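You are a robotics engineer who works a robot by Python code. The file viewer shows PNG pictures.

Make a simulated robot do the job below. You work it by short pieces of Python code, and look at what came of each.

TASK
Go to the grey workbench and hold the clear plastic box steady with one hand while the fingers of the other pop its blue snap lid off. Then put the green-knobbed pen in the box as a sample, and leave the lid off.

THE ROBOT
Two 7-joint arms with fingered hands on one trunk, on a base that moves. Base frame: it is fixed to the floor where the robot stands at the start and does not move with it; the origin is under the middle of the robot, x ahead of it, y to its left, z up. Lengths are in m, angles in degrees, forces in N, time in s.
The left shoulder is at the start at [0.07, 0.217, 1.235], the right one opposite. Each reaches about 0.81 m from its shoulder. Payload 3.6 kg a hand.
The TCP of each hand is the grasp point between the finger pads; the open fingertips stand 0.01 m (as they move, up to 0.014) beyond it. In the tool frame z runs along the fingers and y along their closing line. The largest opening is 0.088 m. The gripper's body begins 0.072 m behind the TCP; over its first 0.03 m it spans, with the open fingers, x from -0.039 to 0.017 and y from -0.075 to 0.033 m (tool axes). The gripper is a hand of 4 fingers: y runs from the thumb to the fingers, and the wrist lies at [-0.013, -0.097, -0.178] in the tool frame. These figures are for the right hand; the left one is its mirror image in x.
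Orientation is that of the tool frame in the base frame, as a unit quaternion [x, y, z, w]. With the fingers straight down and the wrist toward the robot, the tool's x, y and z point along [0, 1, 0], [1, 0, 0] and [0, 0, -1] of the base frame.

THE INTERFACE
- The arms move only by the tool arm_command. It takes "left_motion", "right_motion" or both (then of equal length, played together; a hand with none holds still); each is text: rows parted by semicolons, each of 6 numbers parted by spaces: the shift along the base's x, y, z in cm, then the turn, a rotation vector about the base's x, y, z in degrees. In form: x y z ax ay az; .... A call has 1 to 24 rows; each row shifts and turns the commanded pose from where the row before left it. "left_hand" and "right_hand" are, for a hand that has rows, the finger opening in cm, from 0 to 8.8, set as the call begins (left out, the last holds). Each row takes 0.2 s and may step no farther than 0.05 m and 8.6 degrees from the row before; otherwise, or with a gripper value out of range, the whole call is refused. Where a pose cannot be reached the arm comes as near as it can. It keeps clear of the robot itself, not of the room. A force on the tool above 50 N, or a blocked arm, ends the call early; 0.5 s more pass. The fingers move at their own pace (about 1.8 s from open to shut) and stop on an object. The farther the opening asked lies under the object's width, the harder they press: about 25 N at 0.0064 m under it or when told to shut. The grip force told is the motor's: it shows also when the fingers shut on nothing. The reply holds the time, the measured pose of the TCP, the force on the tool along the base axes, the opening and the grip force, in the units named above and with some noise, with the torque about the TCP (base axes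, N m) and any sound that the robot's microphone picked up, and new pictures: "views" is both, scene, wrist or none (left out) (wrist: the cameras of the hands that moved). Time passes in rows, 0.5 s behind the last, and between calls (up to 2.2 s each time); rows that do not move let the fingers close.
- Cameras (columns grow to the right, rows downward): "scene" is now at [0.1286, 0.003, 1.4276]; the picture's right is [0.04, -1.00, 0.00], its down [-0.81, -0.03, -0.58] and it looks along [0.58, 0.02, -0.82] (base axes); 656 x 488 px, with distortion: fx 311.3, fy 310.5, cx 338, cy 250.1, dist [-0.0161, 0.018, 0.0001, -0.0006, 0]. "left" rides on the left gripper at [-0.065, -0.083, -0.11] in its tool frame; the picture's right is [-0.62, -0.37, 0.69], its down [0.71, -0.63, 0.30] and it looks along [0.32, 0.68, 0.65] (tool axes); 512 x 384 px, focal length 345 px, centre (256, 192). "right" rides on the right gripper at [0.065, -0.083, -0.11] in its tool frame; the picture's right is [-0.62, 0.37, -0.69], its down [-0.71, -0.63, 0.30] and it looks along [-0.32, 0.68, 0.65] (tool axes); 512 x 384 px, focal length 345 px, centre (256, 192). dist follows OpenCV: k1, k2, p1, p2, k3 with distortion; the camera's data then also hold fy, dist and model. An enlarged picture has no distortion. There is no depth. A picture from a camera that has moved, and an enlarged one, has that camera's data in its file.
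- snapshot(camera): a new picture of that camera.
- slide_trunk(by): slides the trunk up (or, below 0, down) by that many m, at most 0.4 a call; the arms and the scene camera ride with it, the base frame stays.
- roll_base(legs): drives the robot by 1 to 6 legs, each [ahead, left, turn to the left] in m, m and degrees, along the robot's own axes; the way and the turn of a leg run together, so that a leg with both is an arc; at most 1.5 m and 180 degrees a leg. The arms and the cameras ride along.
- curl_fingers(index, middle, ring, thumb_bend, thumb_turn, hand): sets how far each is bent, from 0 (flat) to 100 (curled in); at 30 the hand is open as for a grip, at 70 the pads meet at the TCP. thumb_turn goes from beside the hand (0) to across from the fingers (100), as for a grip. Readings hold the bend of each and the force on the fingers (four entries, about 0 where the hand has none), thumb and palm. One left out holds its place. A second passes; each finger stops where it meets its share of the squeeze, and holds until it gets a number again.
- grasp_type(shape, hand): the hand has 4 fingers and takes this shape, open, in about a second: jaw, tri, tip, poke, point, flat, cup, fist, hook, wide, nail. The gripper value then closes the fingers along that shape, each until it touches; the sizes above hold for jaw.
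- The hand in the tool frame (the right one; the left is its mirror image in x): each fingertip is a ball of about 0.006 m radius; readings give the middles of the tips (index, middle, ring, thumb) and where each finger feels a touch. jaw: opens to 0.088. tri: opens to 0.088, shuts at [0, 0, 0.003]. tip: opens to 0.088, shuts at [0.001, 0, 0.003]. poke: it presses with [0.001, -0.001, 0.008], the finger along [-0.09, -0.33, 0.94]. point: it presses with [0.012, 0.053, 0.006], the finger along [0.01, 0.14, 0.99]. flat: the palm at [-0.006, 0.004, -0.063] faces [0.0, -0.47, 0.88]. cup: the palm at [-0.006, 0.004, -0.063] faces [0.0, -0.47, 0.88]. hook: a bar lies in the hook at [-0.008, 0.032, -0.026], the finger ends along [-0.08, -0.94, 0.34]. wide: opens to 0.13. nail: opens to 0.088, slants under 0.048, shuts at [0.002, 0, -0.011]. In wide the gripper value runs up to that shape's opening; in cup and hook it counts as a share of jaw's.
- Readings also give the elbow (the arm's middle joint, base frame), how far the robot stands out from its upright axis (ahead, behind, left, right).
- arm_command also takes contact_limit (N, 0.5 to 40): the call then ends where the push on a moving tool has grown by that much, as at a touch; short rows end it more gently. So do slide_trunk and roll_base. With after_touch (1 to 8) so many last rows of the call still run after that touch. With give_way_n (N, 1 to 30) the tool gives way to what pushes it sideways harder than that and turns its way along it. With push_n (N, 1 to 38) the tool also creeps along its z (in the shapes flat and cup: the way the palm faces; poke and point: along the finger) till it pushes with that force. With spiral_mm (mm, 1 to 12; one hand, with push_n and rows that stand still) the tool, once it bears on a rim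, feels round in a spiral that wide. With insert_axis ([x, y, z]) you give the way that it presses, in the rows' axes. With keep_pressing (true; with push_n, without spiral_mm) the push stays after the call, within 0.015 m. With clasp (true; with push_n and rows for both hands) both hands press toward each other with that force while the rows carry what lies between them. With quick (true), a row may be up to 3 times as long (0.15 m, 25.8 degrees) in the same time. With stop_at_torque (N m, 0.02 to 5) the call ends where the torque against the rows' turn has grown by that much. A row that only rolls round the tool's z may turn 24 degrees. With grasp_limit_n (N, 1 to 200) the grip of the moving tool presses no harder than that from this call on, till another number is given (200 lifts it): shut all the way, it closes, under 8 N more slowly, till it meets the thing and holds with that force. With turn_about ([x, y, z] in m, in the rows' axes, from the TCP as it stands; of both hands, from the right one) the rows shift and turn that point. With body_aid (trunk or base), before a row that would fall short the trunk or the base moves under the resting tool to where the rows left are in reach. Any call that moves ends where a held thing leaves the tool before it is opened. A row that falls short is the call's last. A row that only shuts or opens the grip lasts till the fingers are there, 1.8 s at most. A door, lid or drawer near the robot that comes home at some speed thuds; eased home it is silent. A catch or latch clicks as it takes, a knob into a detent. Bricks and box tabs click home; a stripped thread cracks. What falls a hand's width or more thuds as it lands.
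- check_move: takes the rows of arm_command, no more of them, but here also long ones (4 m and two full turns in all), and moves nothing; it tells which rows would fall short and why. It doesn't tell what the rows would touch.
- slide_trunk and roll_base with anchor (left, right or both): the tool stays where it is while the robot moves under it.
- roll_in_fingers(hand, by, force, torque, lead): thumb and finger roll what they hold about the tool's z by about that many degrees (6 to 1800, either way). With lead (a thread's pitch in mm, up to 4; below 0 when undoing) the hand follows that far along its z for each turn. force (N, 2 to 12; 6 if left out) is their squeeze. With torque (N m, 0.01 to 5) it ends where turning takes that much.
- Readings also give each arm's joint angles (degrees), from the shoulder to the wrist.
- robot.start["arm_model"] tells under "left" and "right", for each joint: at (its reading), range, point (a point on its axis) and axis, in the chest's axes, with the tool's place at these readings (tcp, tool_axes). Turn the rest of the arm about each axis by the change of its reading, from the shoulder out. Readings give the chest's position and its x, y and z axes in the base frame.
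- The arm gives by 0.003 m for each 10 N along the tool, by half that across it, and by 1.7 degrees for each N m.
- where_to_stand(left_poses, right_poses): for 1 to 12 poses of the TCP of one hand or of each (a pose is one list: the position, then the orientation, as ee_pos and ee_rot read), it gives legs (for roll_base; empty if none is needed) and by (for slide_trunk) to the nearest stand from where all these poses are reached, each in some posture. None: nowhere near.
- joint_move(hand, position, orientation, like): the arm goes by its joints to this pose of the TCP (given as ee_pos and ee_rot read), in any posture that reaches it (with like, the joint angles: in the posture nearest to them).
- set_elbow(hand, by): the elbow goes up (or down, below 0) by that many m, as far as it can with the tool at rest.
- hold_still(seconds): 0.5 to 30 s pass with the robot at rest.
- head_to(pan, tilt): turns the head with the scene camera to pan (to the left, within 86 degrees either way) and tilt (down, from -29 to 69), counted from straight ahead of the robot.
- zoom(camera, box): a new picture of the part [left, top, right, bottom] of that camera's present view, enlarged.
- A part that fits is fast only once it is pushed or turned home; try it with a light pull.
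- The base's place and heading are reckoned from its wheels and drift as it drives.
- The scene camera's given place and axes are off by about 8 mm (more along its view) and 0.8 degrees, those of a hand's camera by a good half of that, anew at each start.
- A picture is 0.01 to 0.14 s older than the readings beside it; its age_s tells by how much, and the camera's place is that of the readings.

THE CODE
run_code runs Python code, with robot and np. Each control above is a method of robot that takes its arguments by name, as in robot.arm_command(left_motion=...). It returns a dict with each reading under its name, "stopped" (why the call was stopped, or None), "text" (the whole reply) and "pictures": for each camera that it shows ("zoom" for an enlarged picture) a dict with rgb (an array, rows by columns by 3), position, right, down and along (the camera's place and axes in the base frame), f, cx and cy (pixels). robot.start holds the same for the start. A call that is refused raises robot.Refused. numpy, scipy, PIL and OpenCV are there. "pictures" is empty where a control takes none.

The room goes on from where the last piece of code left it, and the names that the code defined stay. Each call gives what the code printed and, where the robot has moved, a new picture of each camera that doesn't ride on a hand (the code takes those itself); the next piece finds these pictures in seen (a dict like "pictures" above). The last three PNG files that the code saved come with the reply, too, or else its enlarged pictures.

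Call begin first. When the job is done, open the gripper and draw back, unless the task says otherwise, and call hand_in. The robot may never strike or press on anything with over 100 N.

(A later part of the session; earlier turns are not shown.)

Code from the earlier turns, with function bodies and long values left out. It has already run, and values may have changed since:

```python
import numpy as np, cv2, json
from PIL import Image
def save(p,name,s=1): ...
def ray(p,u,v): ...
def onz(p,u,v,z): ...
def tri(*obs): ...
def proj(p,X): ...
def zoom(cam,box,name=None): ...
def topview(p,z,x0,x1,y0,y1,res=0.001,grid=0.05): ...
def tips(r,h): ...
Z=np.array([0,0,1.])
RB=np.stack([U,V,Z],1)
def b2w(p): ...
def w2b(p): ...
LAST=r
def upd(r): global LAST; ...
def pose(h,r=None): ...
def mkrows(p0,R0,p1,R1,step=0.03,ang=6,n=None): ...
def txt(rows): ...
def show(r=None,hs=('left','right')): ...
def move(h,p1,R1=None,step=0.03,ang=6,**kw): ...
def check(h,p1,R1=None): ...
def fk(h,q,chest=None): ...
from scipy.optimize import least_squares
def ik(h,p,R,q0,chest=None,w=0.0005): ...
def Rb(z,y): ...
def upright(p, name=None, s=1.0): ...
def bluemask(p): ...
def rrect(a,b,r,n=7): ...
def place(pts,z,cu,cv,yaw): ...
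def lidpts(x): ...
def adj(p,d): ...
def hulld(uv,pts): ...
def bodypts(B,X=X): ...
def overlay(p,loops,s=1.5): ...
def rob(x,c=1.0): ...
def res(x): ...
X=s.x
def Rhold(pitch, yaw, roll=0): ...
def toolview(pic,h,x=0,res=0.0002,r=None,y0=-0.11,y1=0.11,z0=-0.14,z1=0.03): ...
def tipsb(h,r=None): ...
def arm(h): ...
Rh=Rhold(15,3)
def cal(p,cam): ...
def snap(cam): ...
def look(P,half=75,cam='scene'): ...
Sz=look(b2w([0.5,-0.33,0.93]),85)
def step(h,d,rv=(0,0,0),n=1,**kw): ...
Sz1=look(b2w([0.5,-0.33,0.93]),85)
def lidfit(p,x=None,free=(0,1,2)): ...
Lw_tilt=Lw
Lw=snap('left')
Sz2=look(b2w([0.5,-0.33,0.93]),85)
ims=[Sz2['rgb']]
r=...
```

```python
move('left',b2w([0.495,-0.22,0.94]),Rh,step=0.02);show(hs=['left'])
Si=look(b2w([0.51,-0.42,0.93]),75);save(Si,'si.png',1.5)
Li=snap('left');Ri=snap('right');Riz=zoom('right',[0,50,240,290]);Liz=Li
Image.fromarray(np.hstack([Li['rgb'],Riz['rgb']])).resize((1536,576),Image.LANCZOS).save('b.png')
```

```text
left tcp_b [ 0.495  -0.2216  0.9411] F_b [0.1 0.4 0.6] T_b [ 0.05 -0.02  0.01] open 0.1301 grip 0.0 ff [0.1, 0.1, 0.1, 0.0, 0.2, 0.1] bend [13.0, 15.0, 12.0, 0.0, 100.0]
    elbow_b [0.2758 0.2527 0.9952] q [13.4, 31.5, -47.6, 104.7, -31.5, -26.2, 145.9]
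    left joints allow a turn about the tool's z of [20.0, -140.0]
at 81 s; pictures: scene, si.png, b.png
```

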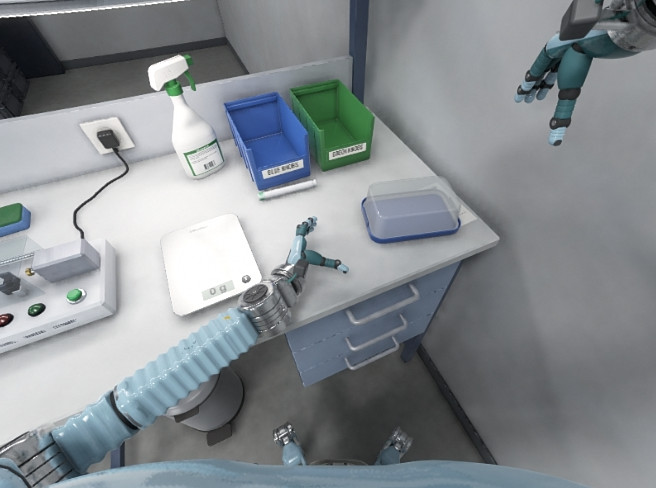

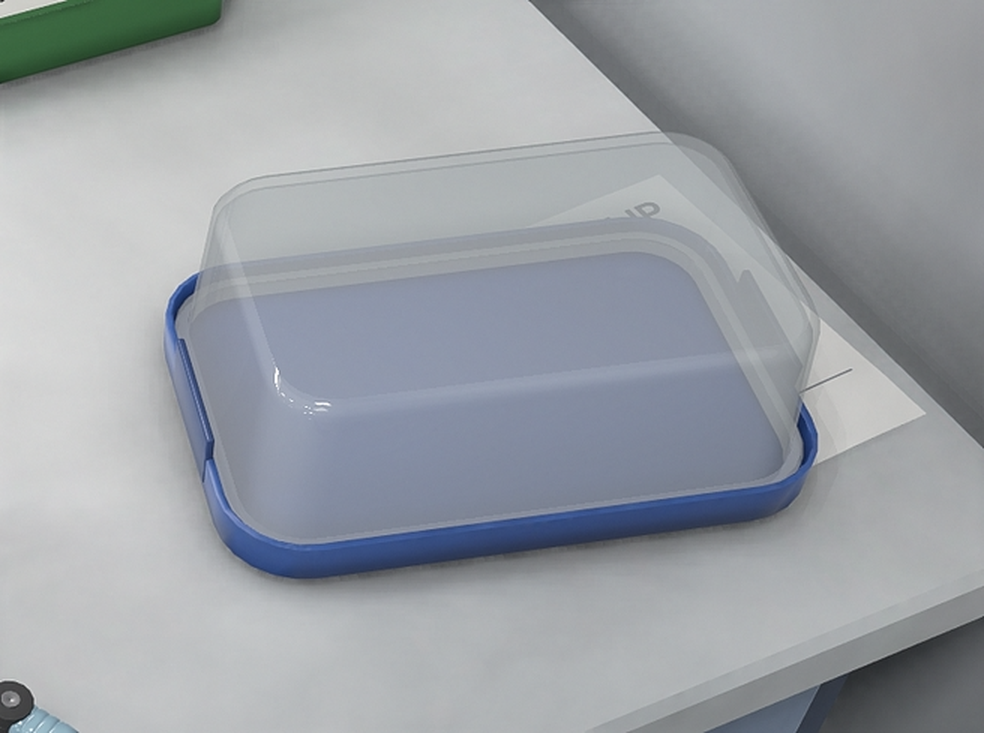

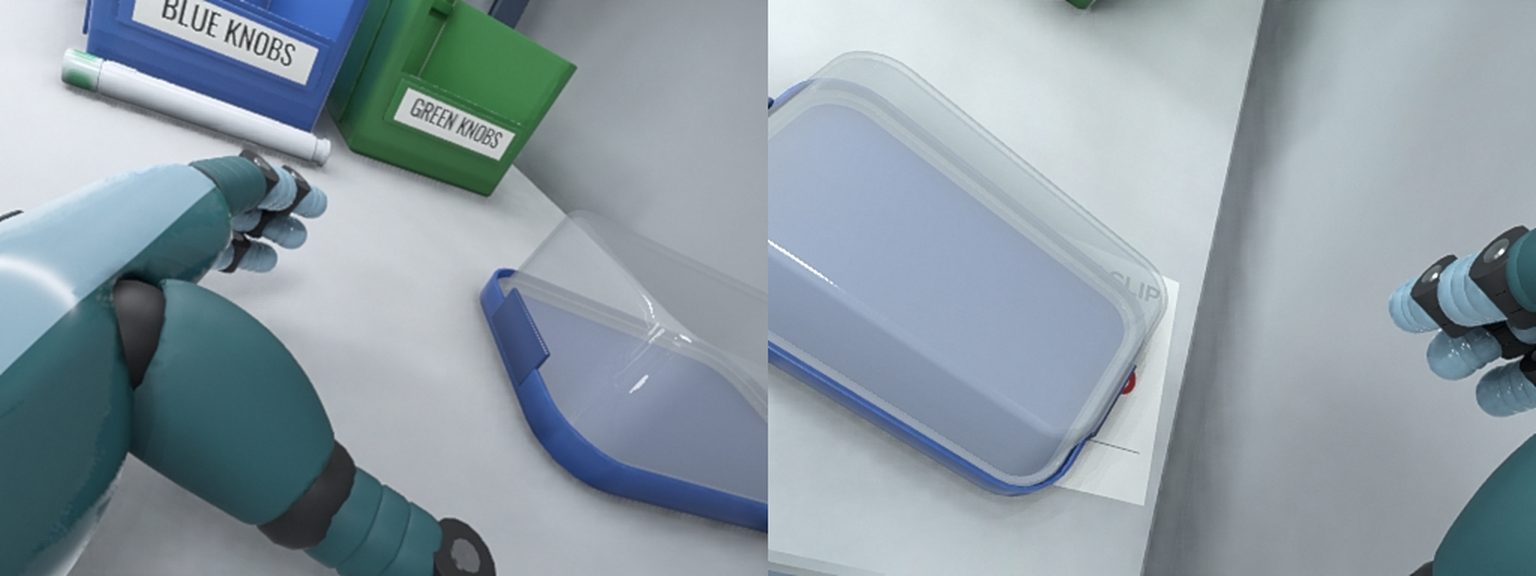

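```python
ZT=0.903   # bench height as the cameras see it (by touch 0.899)
lidS=np.array([(165,320),(167,360),(205,490),(215,530),(250,568),(300,578),(500,552),(770,517),(803,490),(818,440),(178,282)])/1.5
botS=np.array([(213,208),(235,183),(262,176),(450,155),(670,132),(705,140),(735,170),(818,318),(820,335)])/1.5
lidR=np.array([(768,362),(900,437),(1000,493),(1025,495),(1060,480)]);lidR=(lidR-[768,0])/1.5
botR=np.array([(830,62),(862,51),(895,62),(1000,143),(1140,250),(1166,290),(1160,320)]);botR=(botR-[768,0])/1.5
lidL=(np.array([(480,295),(520,400),(560,460),(600,490),(760,530)]))/1.5
def invlid(x): return np.vstack([place(rrect(0.067,0.102,0.027),ZT,*x[:3]),place(rrect(0.07,0.105,0.03),ZT+0.003,*x[:3]),place(rrect(0.07,0.105,0.03),ZT+0.018,*x[:3])])
def invbot(x): return place(rrect(x[3],x[4],x[5]),x[6],*x[:3])
def f(x):
    return np.r_[hulld(proj(cal(Si,'scene'),invlid(x)),lidS),hulld(proj(cal(Si,'scene'),invbot(x)),botS),hulld(proj(cal(Riz,'right'),invlid(x)),lidR),hulld(proj(cal(Riz,'right'),invbot(x)),botR),hulld(proj(cal(Li,'left'),invlid(x)),lidL)*0.5,(x[6]-0.973)*2000]
s=least_squares(f,[0.51,-0.42,-0.3,0.055,0.09,0.018,0.973],x_scale=0.01,loss='soft_l1');XI=s.x;print(XI,np.degrees(XI[2]),s.fun.round(1))
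Image.fromarray(np.hstack([overlay(cal(Si,'scene'),[invlid(XI)[:28],invlid(XI)[56:],invbot(XI)],1.2)[:576],overlay(cal(Riz,'right'),[invlid(XI)[:28],invlid(XI)[56:],invbot(XI)])])).save('o.png')
```

```text
[ 0.5191 -0.4227 -0.2629  0.0556  0.091   0.0185  0.9725] -15.064453129043196 [-0.4 -1.4 -0.6  1.5  2.6 -0.  -1.3  0.5  1.4  0.1  1.7  2.1  0.3  0.1
  0.2 -0.   0.2 -0.1 -1.3  2.4 -1.1 -2.6 -1.6 -0.2  0.9 -0.3 -1.9 -2.3
 -0.9  2.  -1.3  0.4  3.4  4.3  3.4  3.5  3.  -0.9]
at 81 s; pictures: o.png
```

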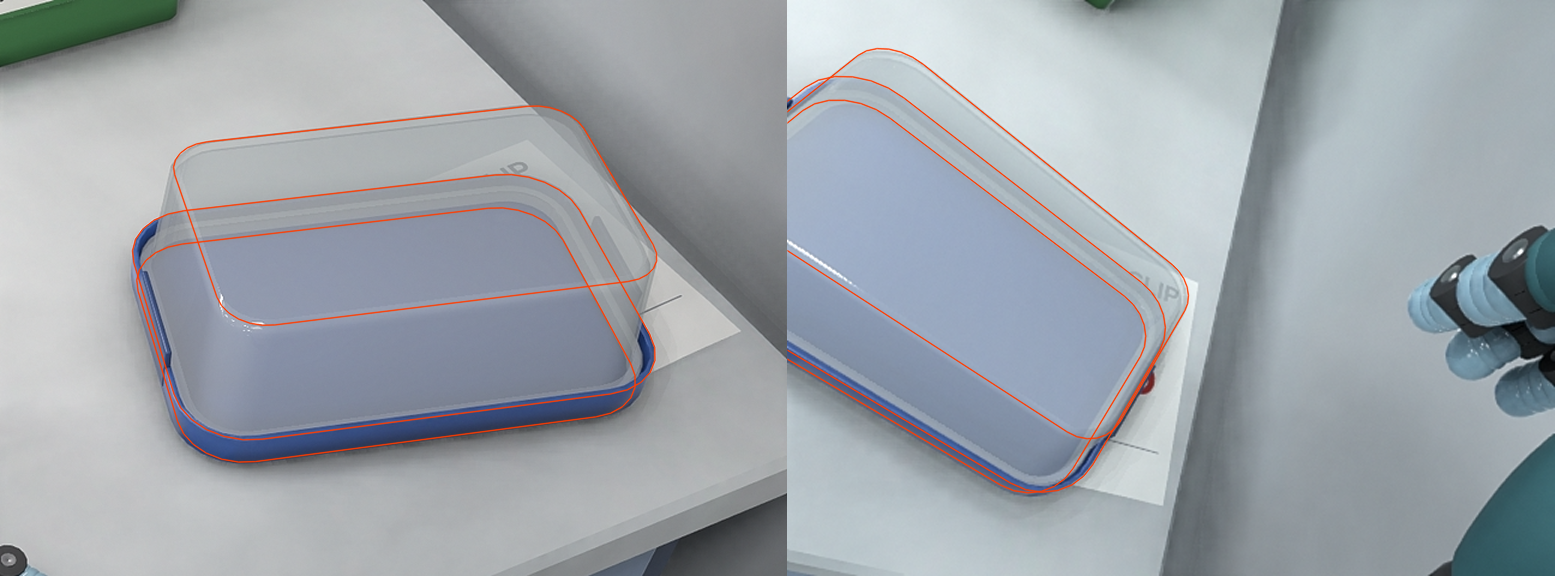

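```python
yawI=XI[2];bu=np.array([np.cos(yawI),np.sin(yawI),0]);bv=np.array([-np.sin(yawI),np.cos(yawI),0])
t=np.radians(3)
Rg=Rb(-Z*np.cos(t)+bu*np.sin(t),bu)
cg=np.array([XI[0],XI[1],0.9505])-0.004*bu+0.003*bv
upd(robot.grasp_type(shape='wide',hand='right'))
print(check('right',b2w(cg),Rg))
move('right',b2w(cg+[0,0,0.05]),Rg,right_hand=13.0);show(hs=['right']);print(tipsb('right'));print(arm('right')[3:])
Rv=Rhold(15,-25)
move('left',b2w([0.53,-0.20,0.945]),Rv);show(hs=['left']);print(arm('left')[3:])
Li=snap('left');Ri=snap('right')
upright(Li,'lw.png',1.7);save(Ri,'rw.png',2)
```

```text
every row is in reach
right fingertips at the last pose, as now bent (base frame): [[0.709, -0.15, 0.965], [0.712, -0.164, 0.964], [0.714, -0.178, 0.967], [0.573, -0.178, 0.959]]
right tcp_b [ 0.5157 -0.4191  1.0004] F_b [-0.9  0.1 -0.4] T_b [0.02 0.   0.  ] open 0.1292 grip 0.0 ff [0.1, 0.0, 0.0, 0.0, 0.0, 0.0] bend [13.0, 15.0, 12.0, 0.0, 100.0]
    elbow_b [ 0.0912 -0.4468  1.1147] q [54.9, 37.8, -51.1, 87.8, -137.3, 67.3, -150.6]
    right joints allow a turn about the tool's z of [110.0, -20.0]
[[ 0.5836 -0.4318  1.0166]
 [ 0.5811 -0.4457  1.0146]
 [ 0.5772 -0.4591  1.0179]
 [ 0.4481 -0.4013  1.0095]]
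[[ 0.0923 -0.4491  1.1161]
 [ 0.1992 -0.4513  1.1256]
 [ 0.408  -0.4042  1.1744]
 [ 0.4422 -0.4134  1.1323]]
left tcp_b [ 0.5302 -0.2034  0.9435] F_b [-0.1 -1.   1. ] T_b [ 0.   -0.01  0.  ] open 0.1301 grip 0.0 ff [0.1, 0.0, 0.0, 0.1, 0.0, 0.0] bend [13.0, 15.0, 12.0, 0.0, 100.0]
    elbow_b [0.3656 0.2679 1.0828] q [42.5, 44.9, -69.7, 86.9, -11.1, 12.5, 147.2]
    left joints allow a turn about the tool's z of [80.0, -40.0]
[[ 0.3666  0.2642  1.083 ]
 [ 0.4287  0.1886  1.0391]
 [ 0.5169 -0.0026  0.9772]
 [ 0.5288 -0.0551  0.9662]]
at 87 s; pictures: scene, lw.png, rw.png
```

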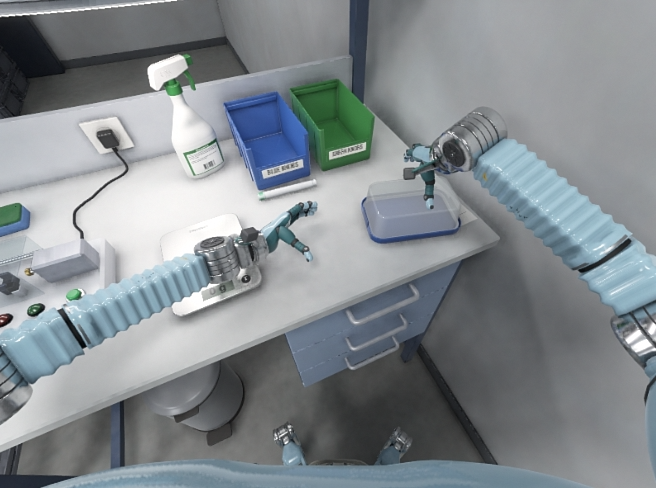

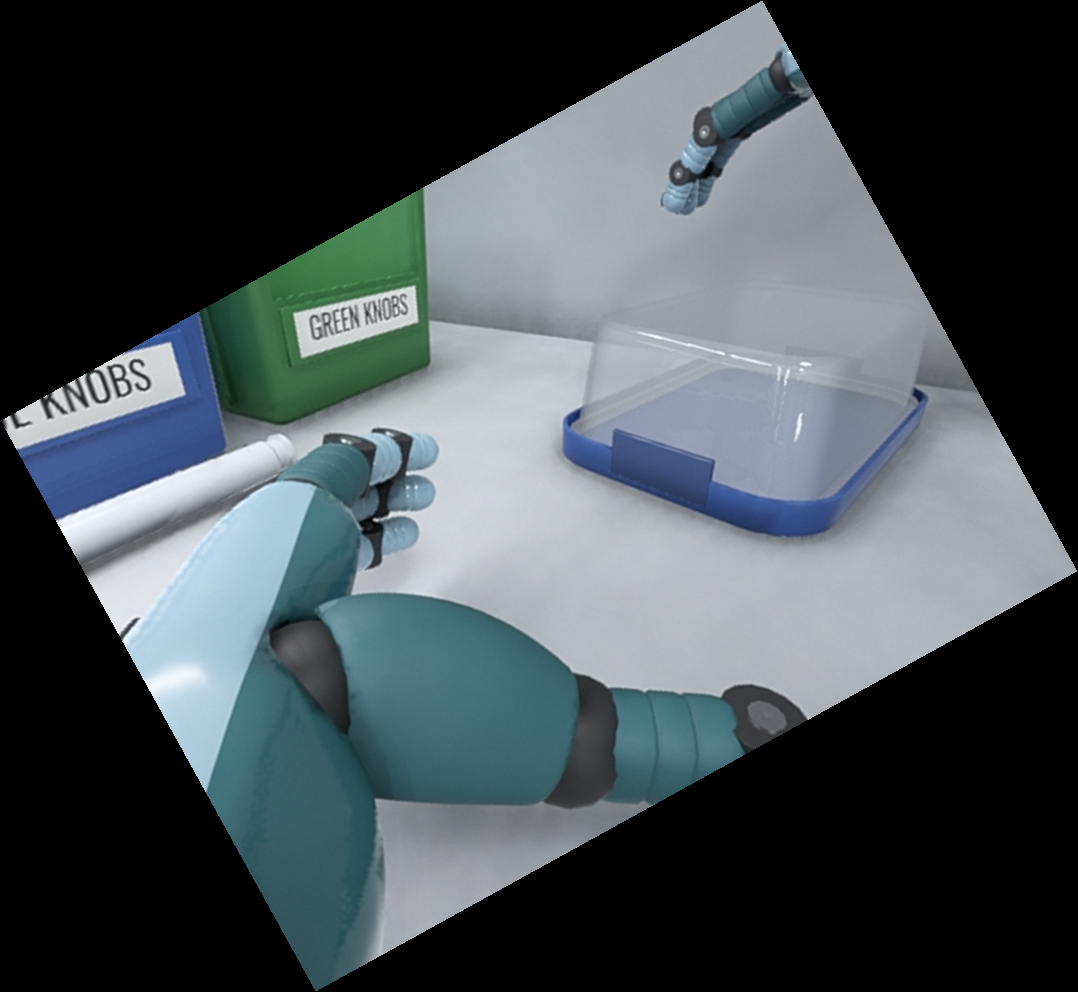

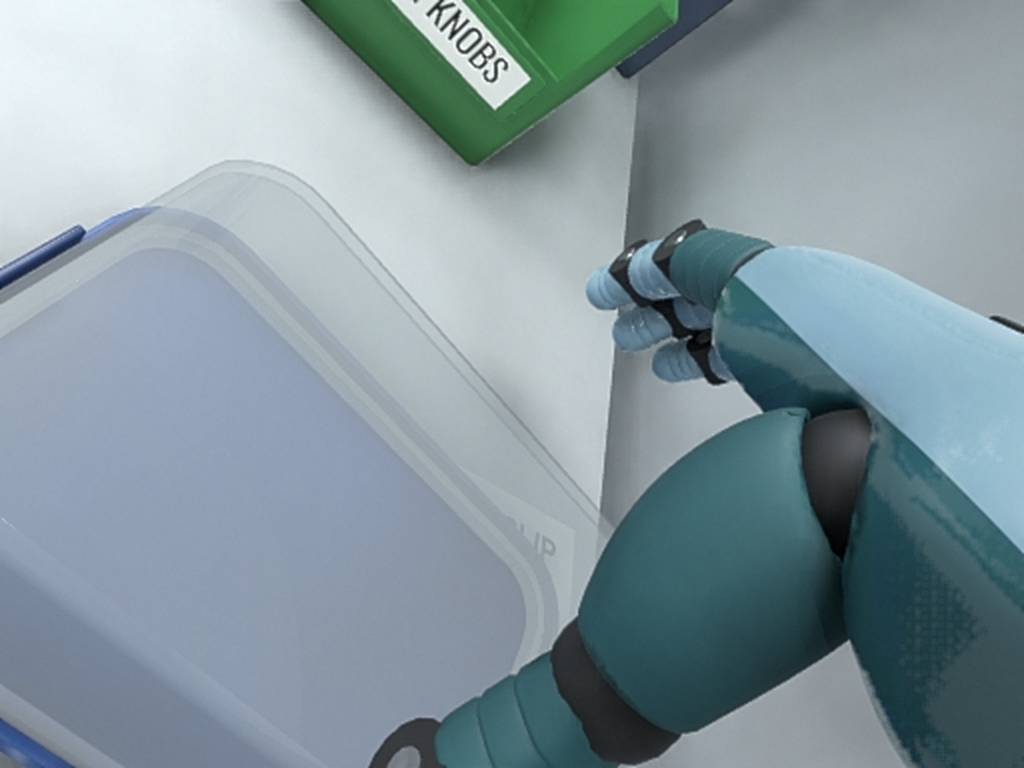

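```python
move('left',b2w([0.53,-0.20,0.985]),Rv)
Rv=Rhold(5,-45)
move('left',b2w([0.54,-0.235,0.985]),Rv);show(hs=['left']);print(arm('left')[3:])
move('right',b2w(cg+[0,0,0.02]),Rg,step=0.01);show(hs=['right']);print(tipsb('right'))
Li=snap('left');Ri=snap('right')
upright(Li,'lw.png',1.7)
def circ(im,p,h,s,r=None):
    for t in tipsb(h,r)@RB.T:
        uv=proj(p,t)[0];rr=0.006*p['f']/np.linalg.norm(t-p['position']);cv2.circle(im,tuple(((uv+.5)*s).astype(int)),int(rr*s),(255,255,0),1,cv2.LINE_AA)
    return im
lp=[invlid(XI)[:28],invlid(XI)[56:],invbot(XI)]
Image.fromarray(np.hstack([circ(overlay(cal(Li,'left'),lp),cal(Li,'left'),'right',1.5),circ(overlay(cal(Ri,'right'),lp),cal(Ri,'right'),'right',1.5)])).save('o.png')
```

```text
left tcp_b [ 0.5387 -0.237   0.9849] F_b [ 0.3 -0.3 -0.6] T_b [ 0.01 -0.04  0.02] open 0.1301 grip 0.1 ff [0.0, 0.0, 0.1, 0.0, 0.1, 0.0] bend [13.0, 15.0, 12.0, 0.0, 100.0]
    elbow_b [0.4007 0.1852 1.0993] q [56.9, 31.2, -78.0, 60.2, -8.6, 45.1, 154.2]
    left joints allow a turn about the tool's z of [30.0, -20.0]
[[ 0.3993  0.1888  1.1017]
 [ 0.4763  0.1281  1.0583]
 [ 0.5978 -0.0407  0.9879]
 [ 0.5902 -0.095   0.9841]]
right tcp_b [ 0.5167 -0.4212  0.9688] F_b [-0.   0.1  0.4] T_b [-0.05  0.02 -0.01] open 0.1292 grip 0.1 ff [0.0, 0.0, 0.0, 0.1, 0.0, 0.1] bend [13.0, 15.0, 12.0, 0.0, 100.0]
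    elbow_b [ 0.0916 -0.4432  1.1061] q [52.9, 36.9, -52.7, 85.1, -139.2, 63.3, -149.9]
    right joints allow a turn about the tool's z of [110.0, -20.0]
[[ 0.5844 -0.4346  0.9848]
 [ 0.5817 -0.4485  0.9828]
 [ 0.5778 -0.4618  0.9861]
 [ 0.4492 -0.4026  0.9781]]
at 91 s; pictures: scene, lw.png, o.png
```

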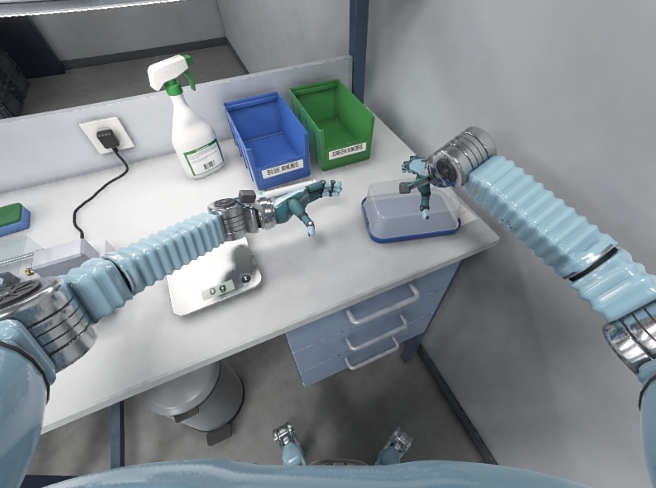

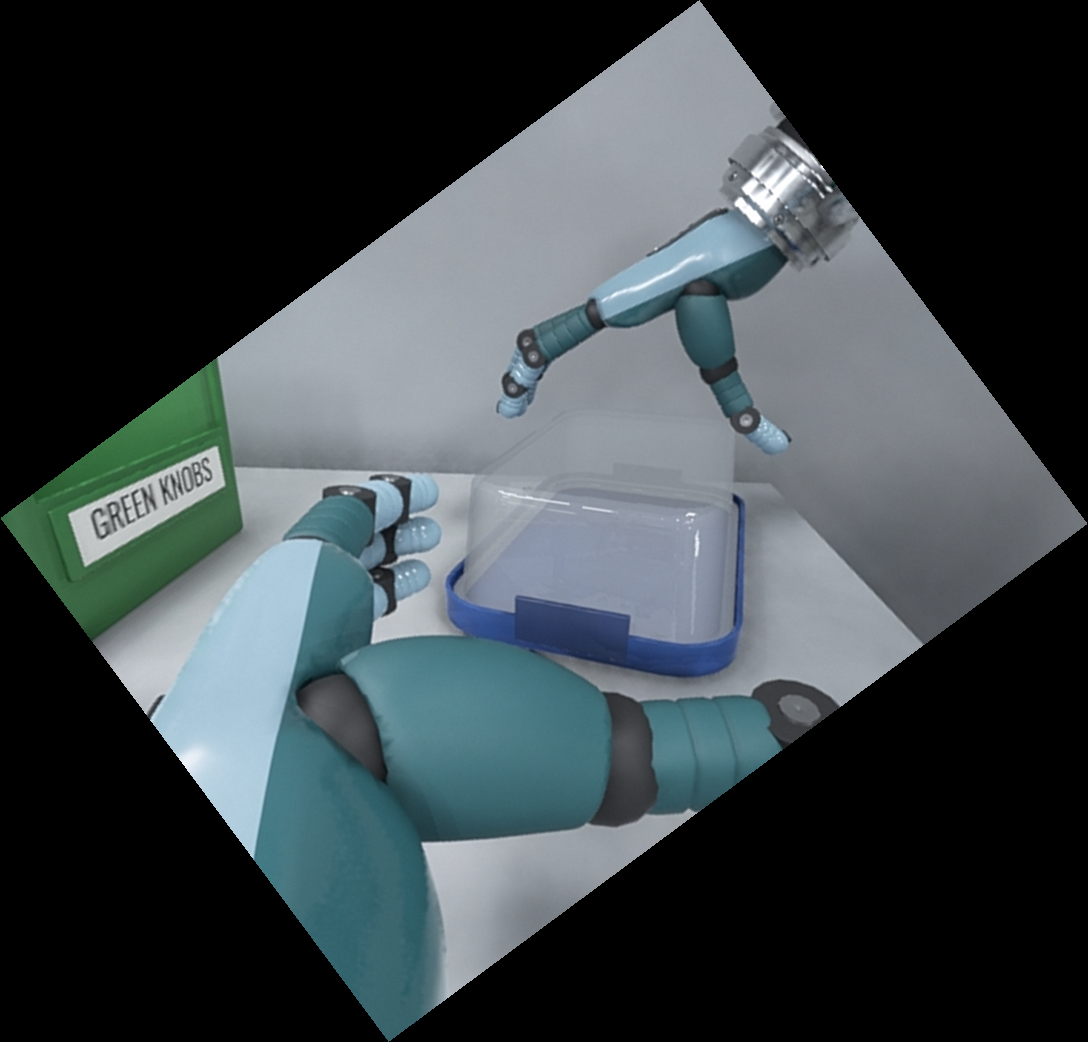

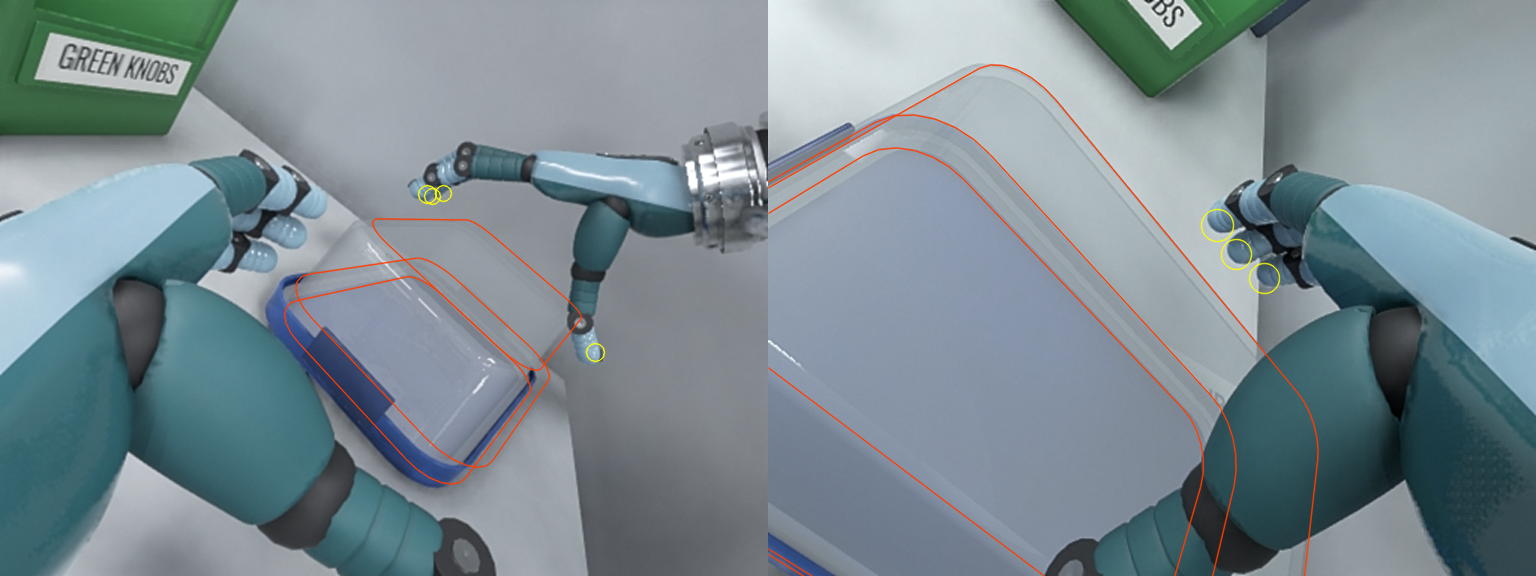

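```python
cg=cg+0.003*bu+0.003*bv
move('right',b2w(cg+[0,0,0.02]),Rg,step=0.01)
r=move('right',b2w(cg+[0,0,0.011]),Rg,step=0.003);show(hs=['right']);print(tipsb('right'),r.get('right_touch'))
Liz=zoom('left',[170,70,450,330]);upright(Liz,'lw.png',1.8)
Riz=zoom('right',[200,60,400,240]);save(Riz,'rw.png',1.5)
```

```text
right tcp_b [ 0.52   -0.4166  0.9617] F_b [ 0.2 -0.4  0.4] T_b [ 0.02 -0.02  0.  ] open 0.1292 grip 0.1 ff [0.0, 0.1, 0.0, 0.0, 0.0, 0.1] bend [13.0, 15.0, 12.0, 0.0, 100.0]
    elbow_b [ 0.0924 -0.4431  1.1048] q [52.7, 36.3, -53.3, 84.4, -139.4, 62.4, -150.1]
    right joints allow a turn about the tool's z of [110.0, -20.0]
[[ 0.5878 -0.4294  0.9778]
 [ 0.5853 -0.4433  0.9757]
 [ 0.5814 -0.4567  0.979 ]
 [ 0.4524 -0.3985  0.971 ]] None
at 93 s; pictures: scene, lw.png, rw.png
```

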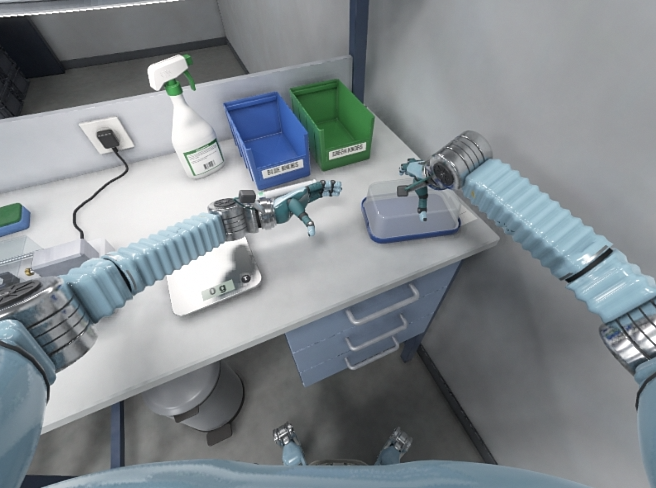

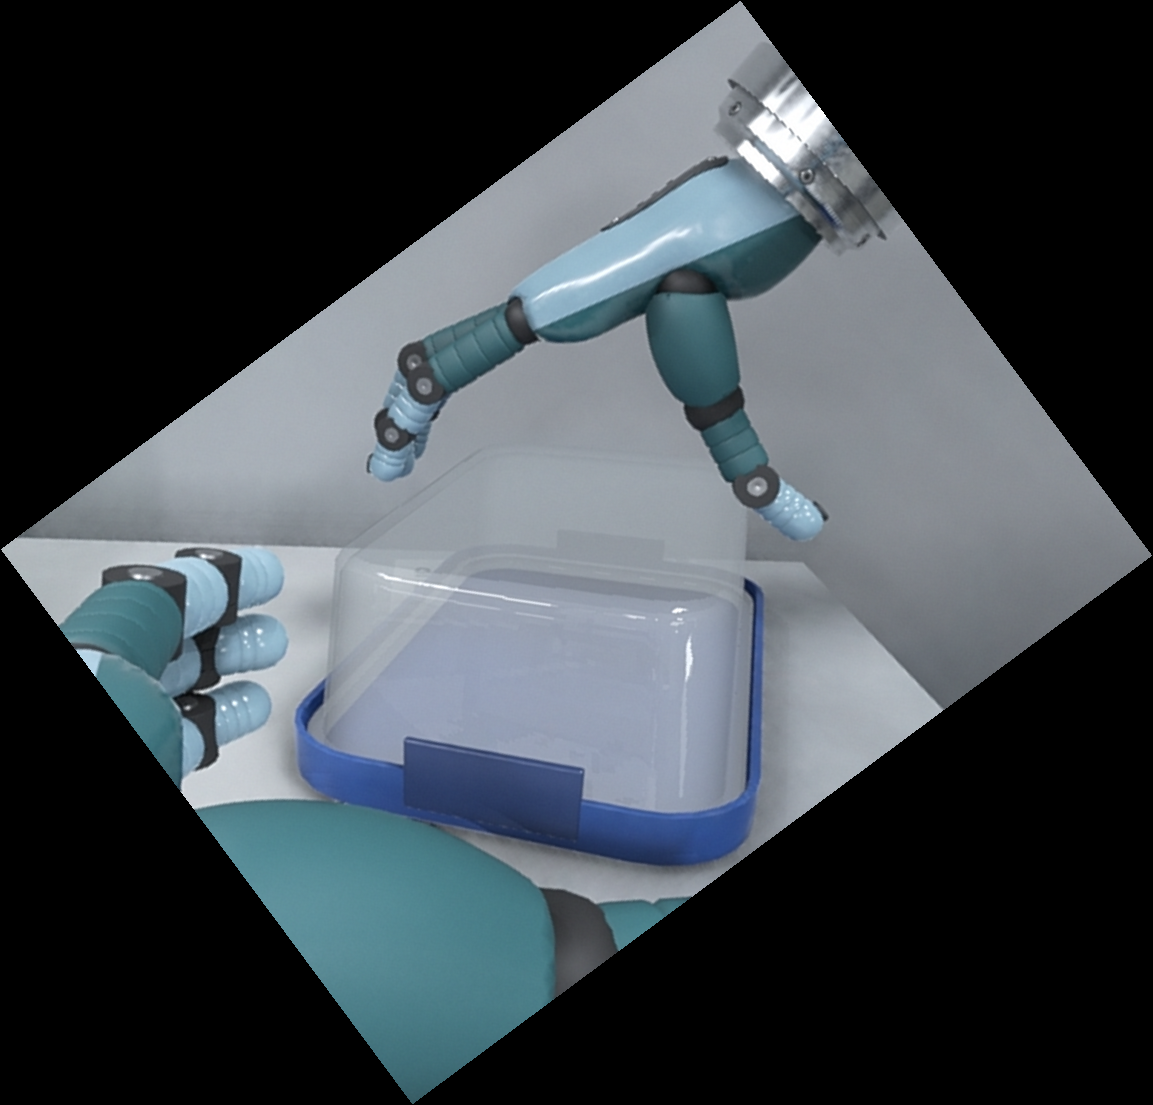

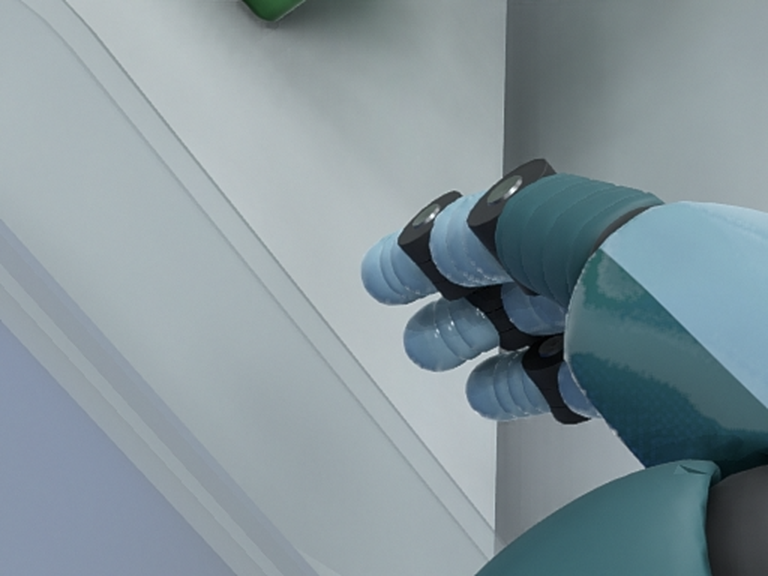

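```python
t=np.radians(1.5)
Rg=Rb(-Z*np.cos(t)+bu*np.sin(t),bu)
cg2=np.array([cg[0],cg[1],0.9545])+0.0005*bu
r=move('right',b2w(cg2),Rg,step=0.002);show(hs=['right']);print(tipsb('right'),r.get('right_touch'))
Z0='0 0 0 0 0 0'
def still(h,n=1,**kw): return upd(robot.arm_command(**{h+'_motion':';'.join([Z0]*n)},**kw))
if max(r['right_finger forces'])<0.3:
    r=still('right',4,right_hand=9.0,grasp_limit_n=7);show(hs=['right']);print(tips(r,'right'),r.get('right_touch'))
    r=still('right',4);show(hs=['right']);print(tips(r,'right'),r.get('right_touch'))
Liz=zoom('left',[170,70,450,330]);upright(Liz,'lw.png',1.8)
Riz=zoom('right',[200,60,400,240]);save(Riz,'rw.png',1.5)
```

```text
right tcp_b [ 0.5201 -0.417   0.9563] F_b [ 0.2 -0.1  2.3] T_b [ 0.05  0.1  -0.01] open 0.1299 grip 0.0 ff [0.0, 0.1, 0.1, 0.0, 2.1, 0.1] bend [13.0, 15.0, 12.0, 0.0, 100.0]
    elbow_b [ 0.0982 -0.439   1.105 ] q [53.0, 35.5, -53.6, 82.6, -138.7, 62.4, -150.9]
    right_touch [None, None, None, [0.001, -0.0553, -0.0165]]
    right joints allow a turn about the tool's z of [100.0, -10.0]
[[ 0.5883 -0.4298  0.971 ]
 [ 0.5857 -0.4437  0.9689]
 [ 0.5819 -0.4571  0.9721]
 [ 0.4513 -0.3979  0.9669]] [None, None, None, [0.001, -0.0553, -0.0165]]
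at 95 s; pictures: scene, lw.png, rw.png
```

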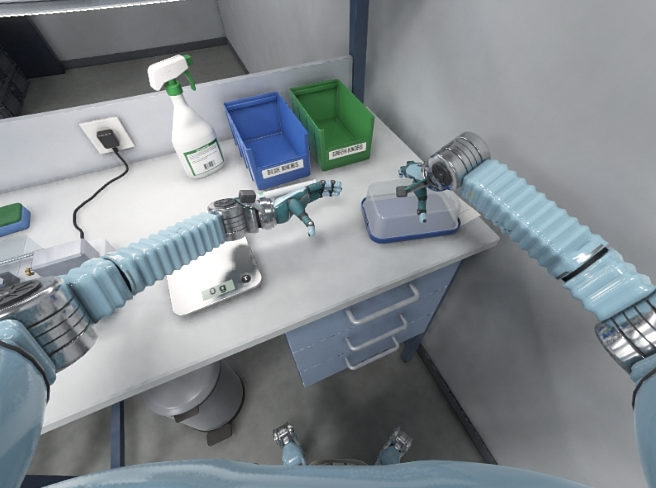

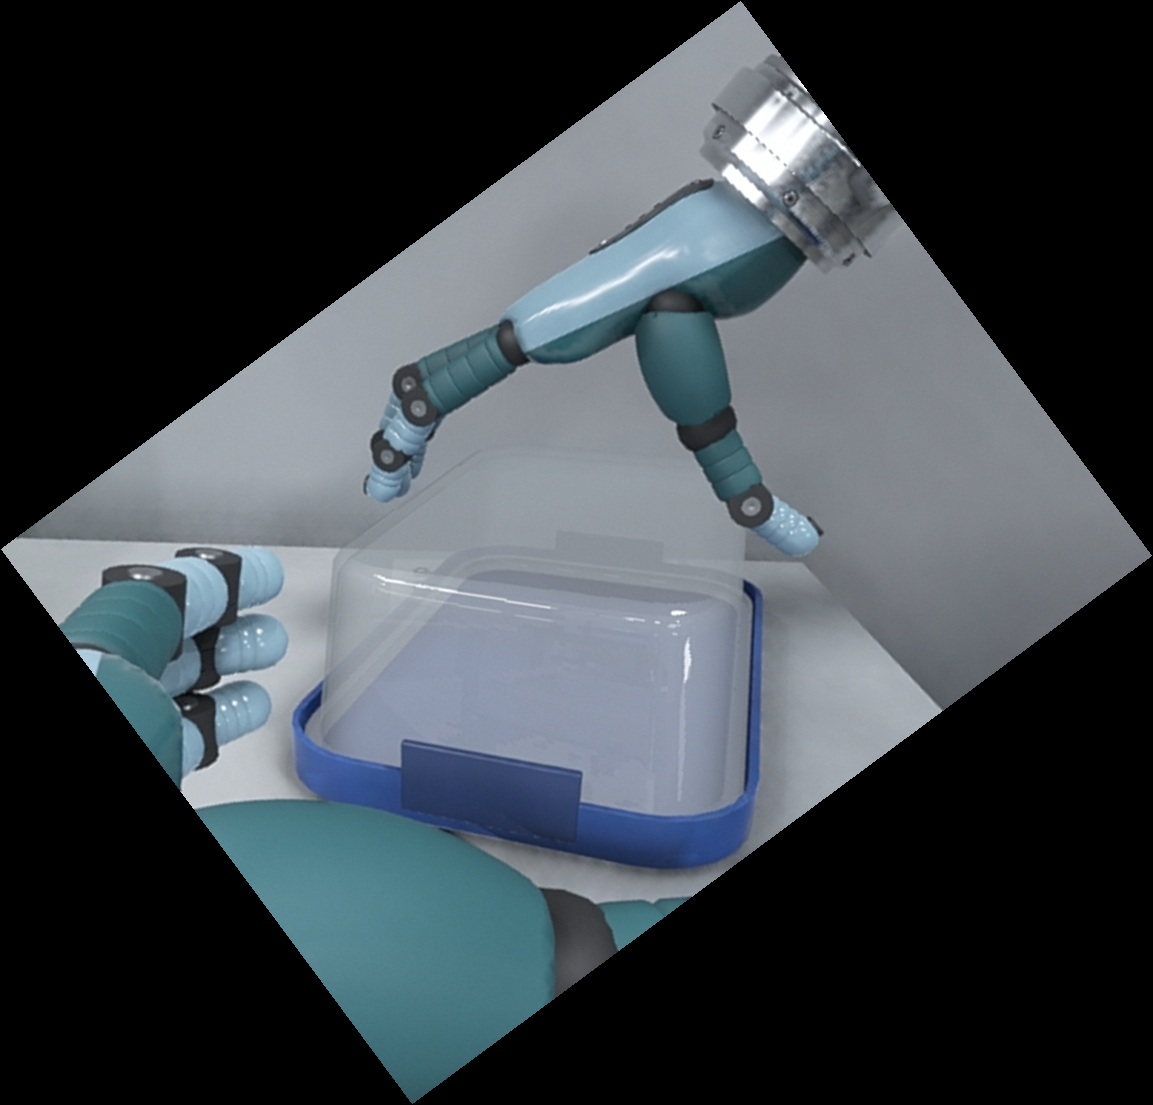

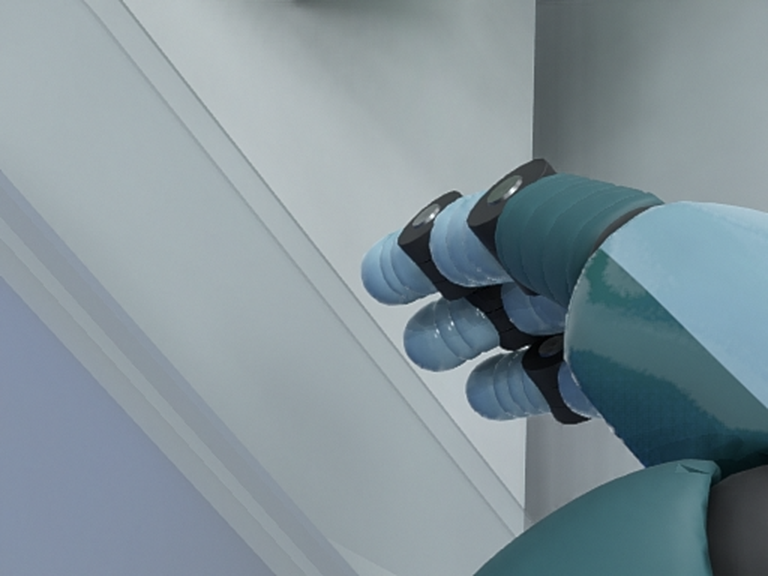

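```python
r=step('right',-0.002*bu+[0,0,0.002],n=2);show(hs=['right'])
r=still('right',4,right_hand=9.0,grasp_limit_n=7);show(hs=['right']);print(tips(r,'right'))
r=still('right',4);show(hs=['right']);print(tips(r,'right'))
Liz=zoom('left',[170,70,450,330]);upright(Liz,'lw.png',1.8)
Riz=zoom('right',[200,60,400,240]);save(Riz,'rw.png',1.5)
```

```text
right tcp_b [ 0.519  -0.4163  0.9572] F_b [0.7 0.  0.7] T_b [0.01 0.02 0.  ] open 0.1297 grip 0.0 ff [0.0, 0.0, 0.0, 0.0, 0.2, 0.0] bend [13.0, 15.0, 12.0, 0.0, 100.0]
    elbow_b [ 0.0973 -0.4361  1.1021] q [51.7, 35.2, -52.0, 83.3, -139.7, 63.2, -151.3]
    right joints allow a turn about the tool's z of [100.0, -10.0]
right tcp_b [ 0.5204 -0.4169  0.9575] F_b [-0.4  1.2  3. ] T_b [-0.    0.04  0.02] open 0.1172 grip 5.5 ff [2.3, 1.6, 0.8, 0.0, 4.3, 0.0] bend [20.0, 21.0, 19.0, 0.0, 100.0]
    elbow_b [ 0.0945 -0.4402  1.0997] q [51.8, 35.3, -51.9, 83.4, -139.6, 63.1, -151.3]
    left_mean force [0.0, -0.23, 0.18]
    right_mean force [0.17, 0.46, 2.05]
    right_touch [[0.006, 0.0589, -0.0095], [-0.0084, 0.0595, -0.0045], [-0.0226, 0.0594, -0.0085], [-0.0015, -0.0559, -0.0129]]
    right joints allow a turn about the tool's z of [100.0, -10.0]
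[[ 0.0049  0.0643 -0.0069]
 [-0.009   0.0635 -0.005 ]
 [-0.0227  0.0641 -0.0076]
 [-0.0003 -0.065  -0.0083]]
right tcp_b [ 0.519  -0.4163  0.9589] F_b [0.5 1.3 3.5] T_b [0.01 0.1  0.  ] open 0.1171 grip 7.0 ff [2.6, 2.6, 1.3, 0.0, 6.3, 0.0] bend [20.0, 21.0, 19.0, 0.0, 100.0]
    elbow_b [ 0.0954 -0.4383  1.1037] q [51.9, 35.3, -51.9, 83.3, -139.5, 63.2, -151.3]
    left_mean force [0.06, -0.09, 0.06]
    right_mean force [0.27, 0.68, 3.53]
    right_touch [[0.0056, 0.0582, -0.0095], [-0.0088, 0.0589, -0.0057], [-0.0233, 0.0594, -0.0085], [-0.0002, -0.0558, -0.013]]
    right joints allow a turn about the tool's z of [100.0, -10.0]
[[ 0.0047  0.0631 -0.0055]
 [-0.0084  0.0623 -0.0053]
 [-0.0236  0.063  -0.0081]
 [-0.0003 -0.065  -0.0083]]
at 101 s; pictures: scene, lw.png, rw.png
```

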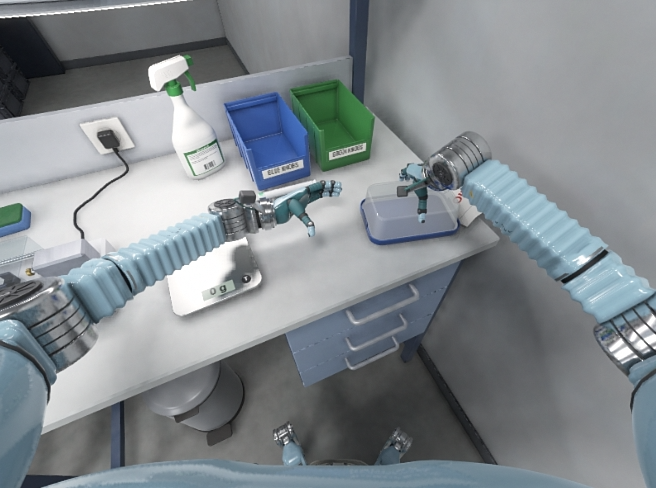

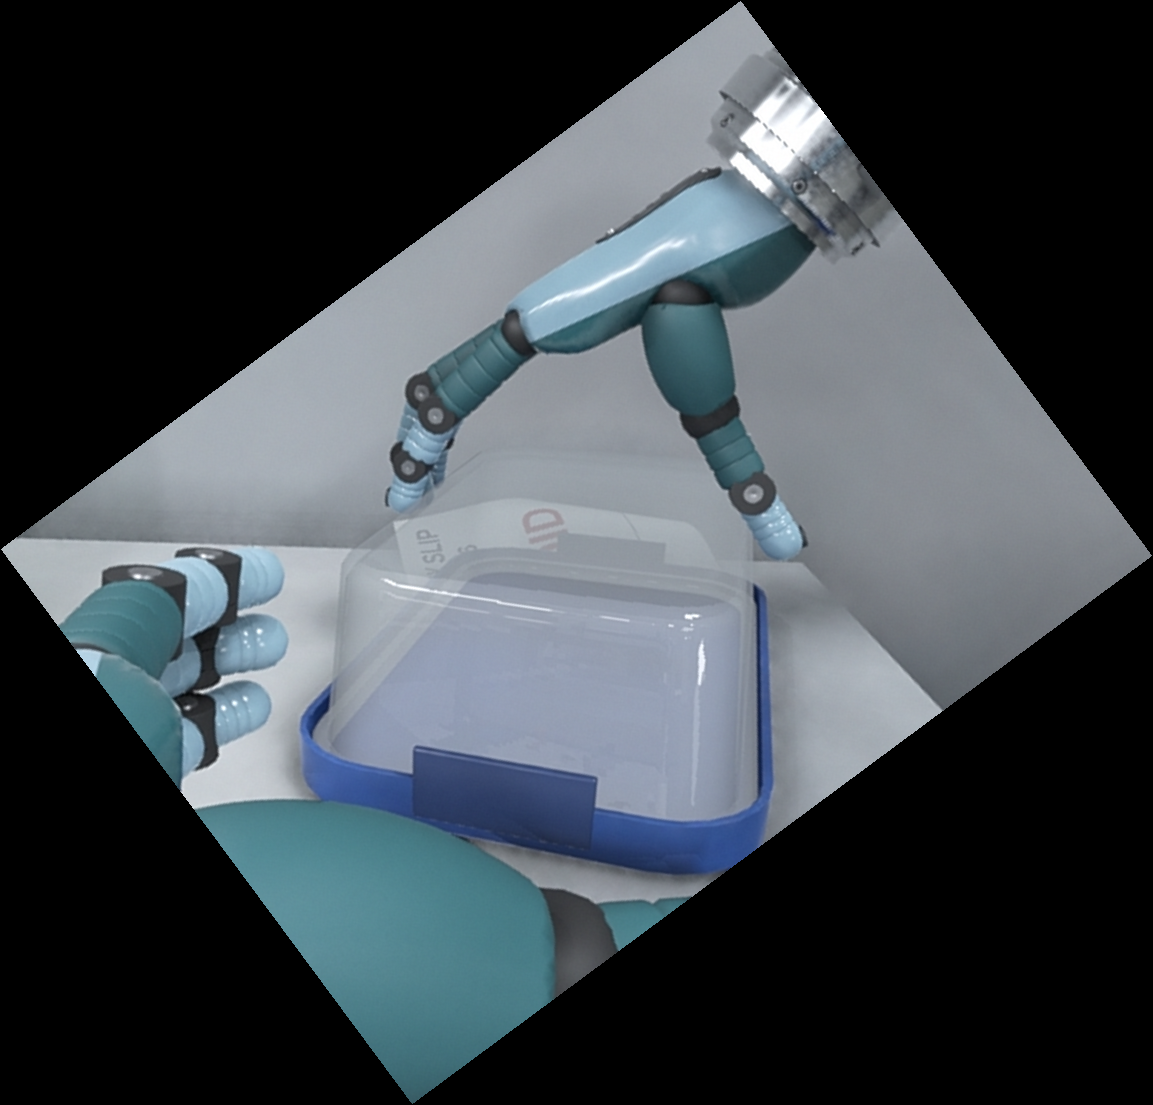

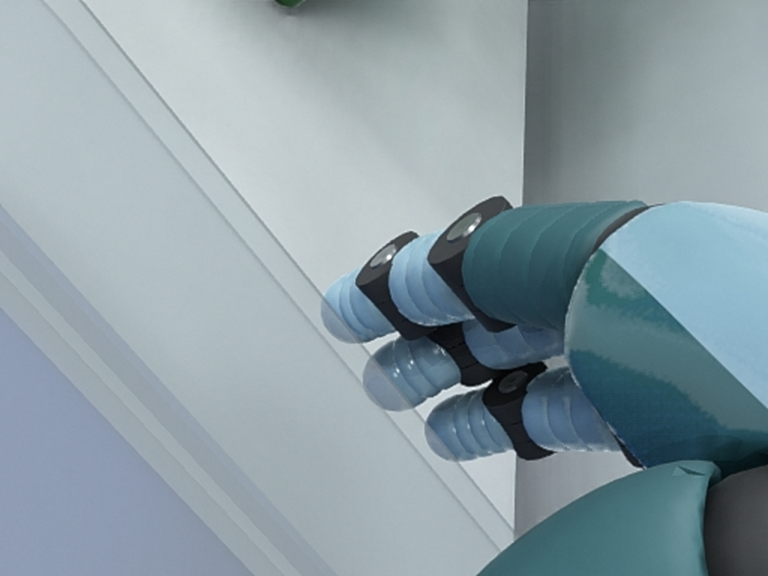

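```python
Si=look(b2w([0.52,-0.52,0.92]),45);save(Si,'si.png',1.3)
Liz=zoom('left',[240,110,400,260]);upright(Liz,'lw.png',1.5)
Ri=snap('right');save(Ri,'rw.png',1.6)
```

```text
at 101 s; pictures: si.png, lw.png, rw.png
```

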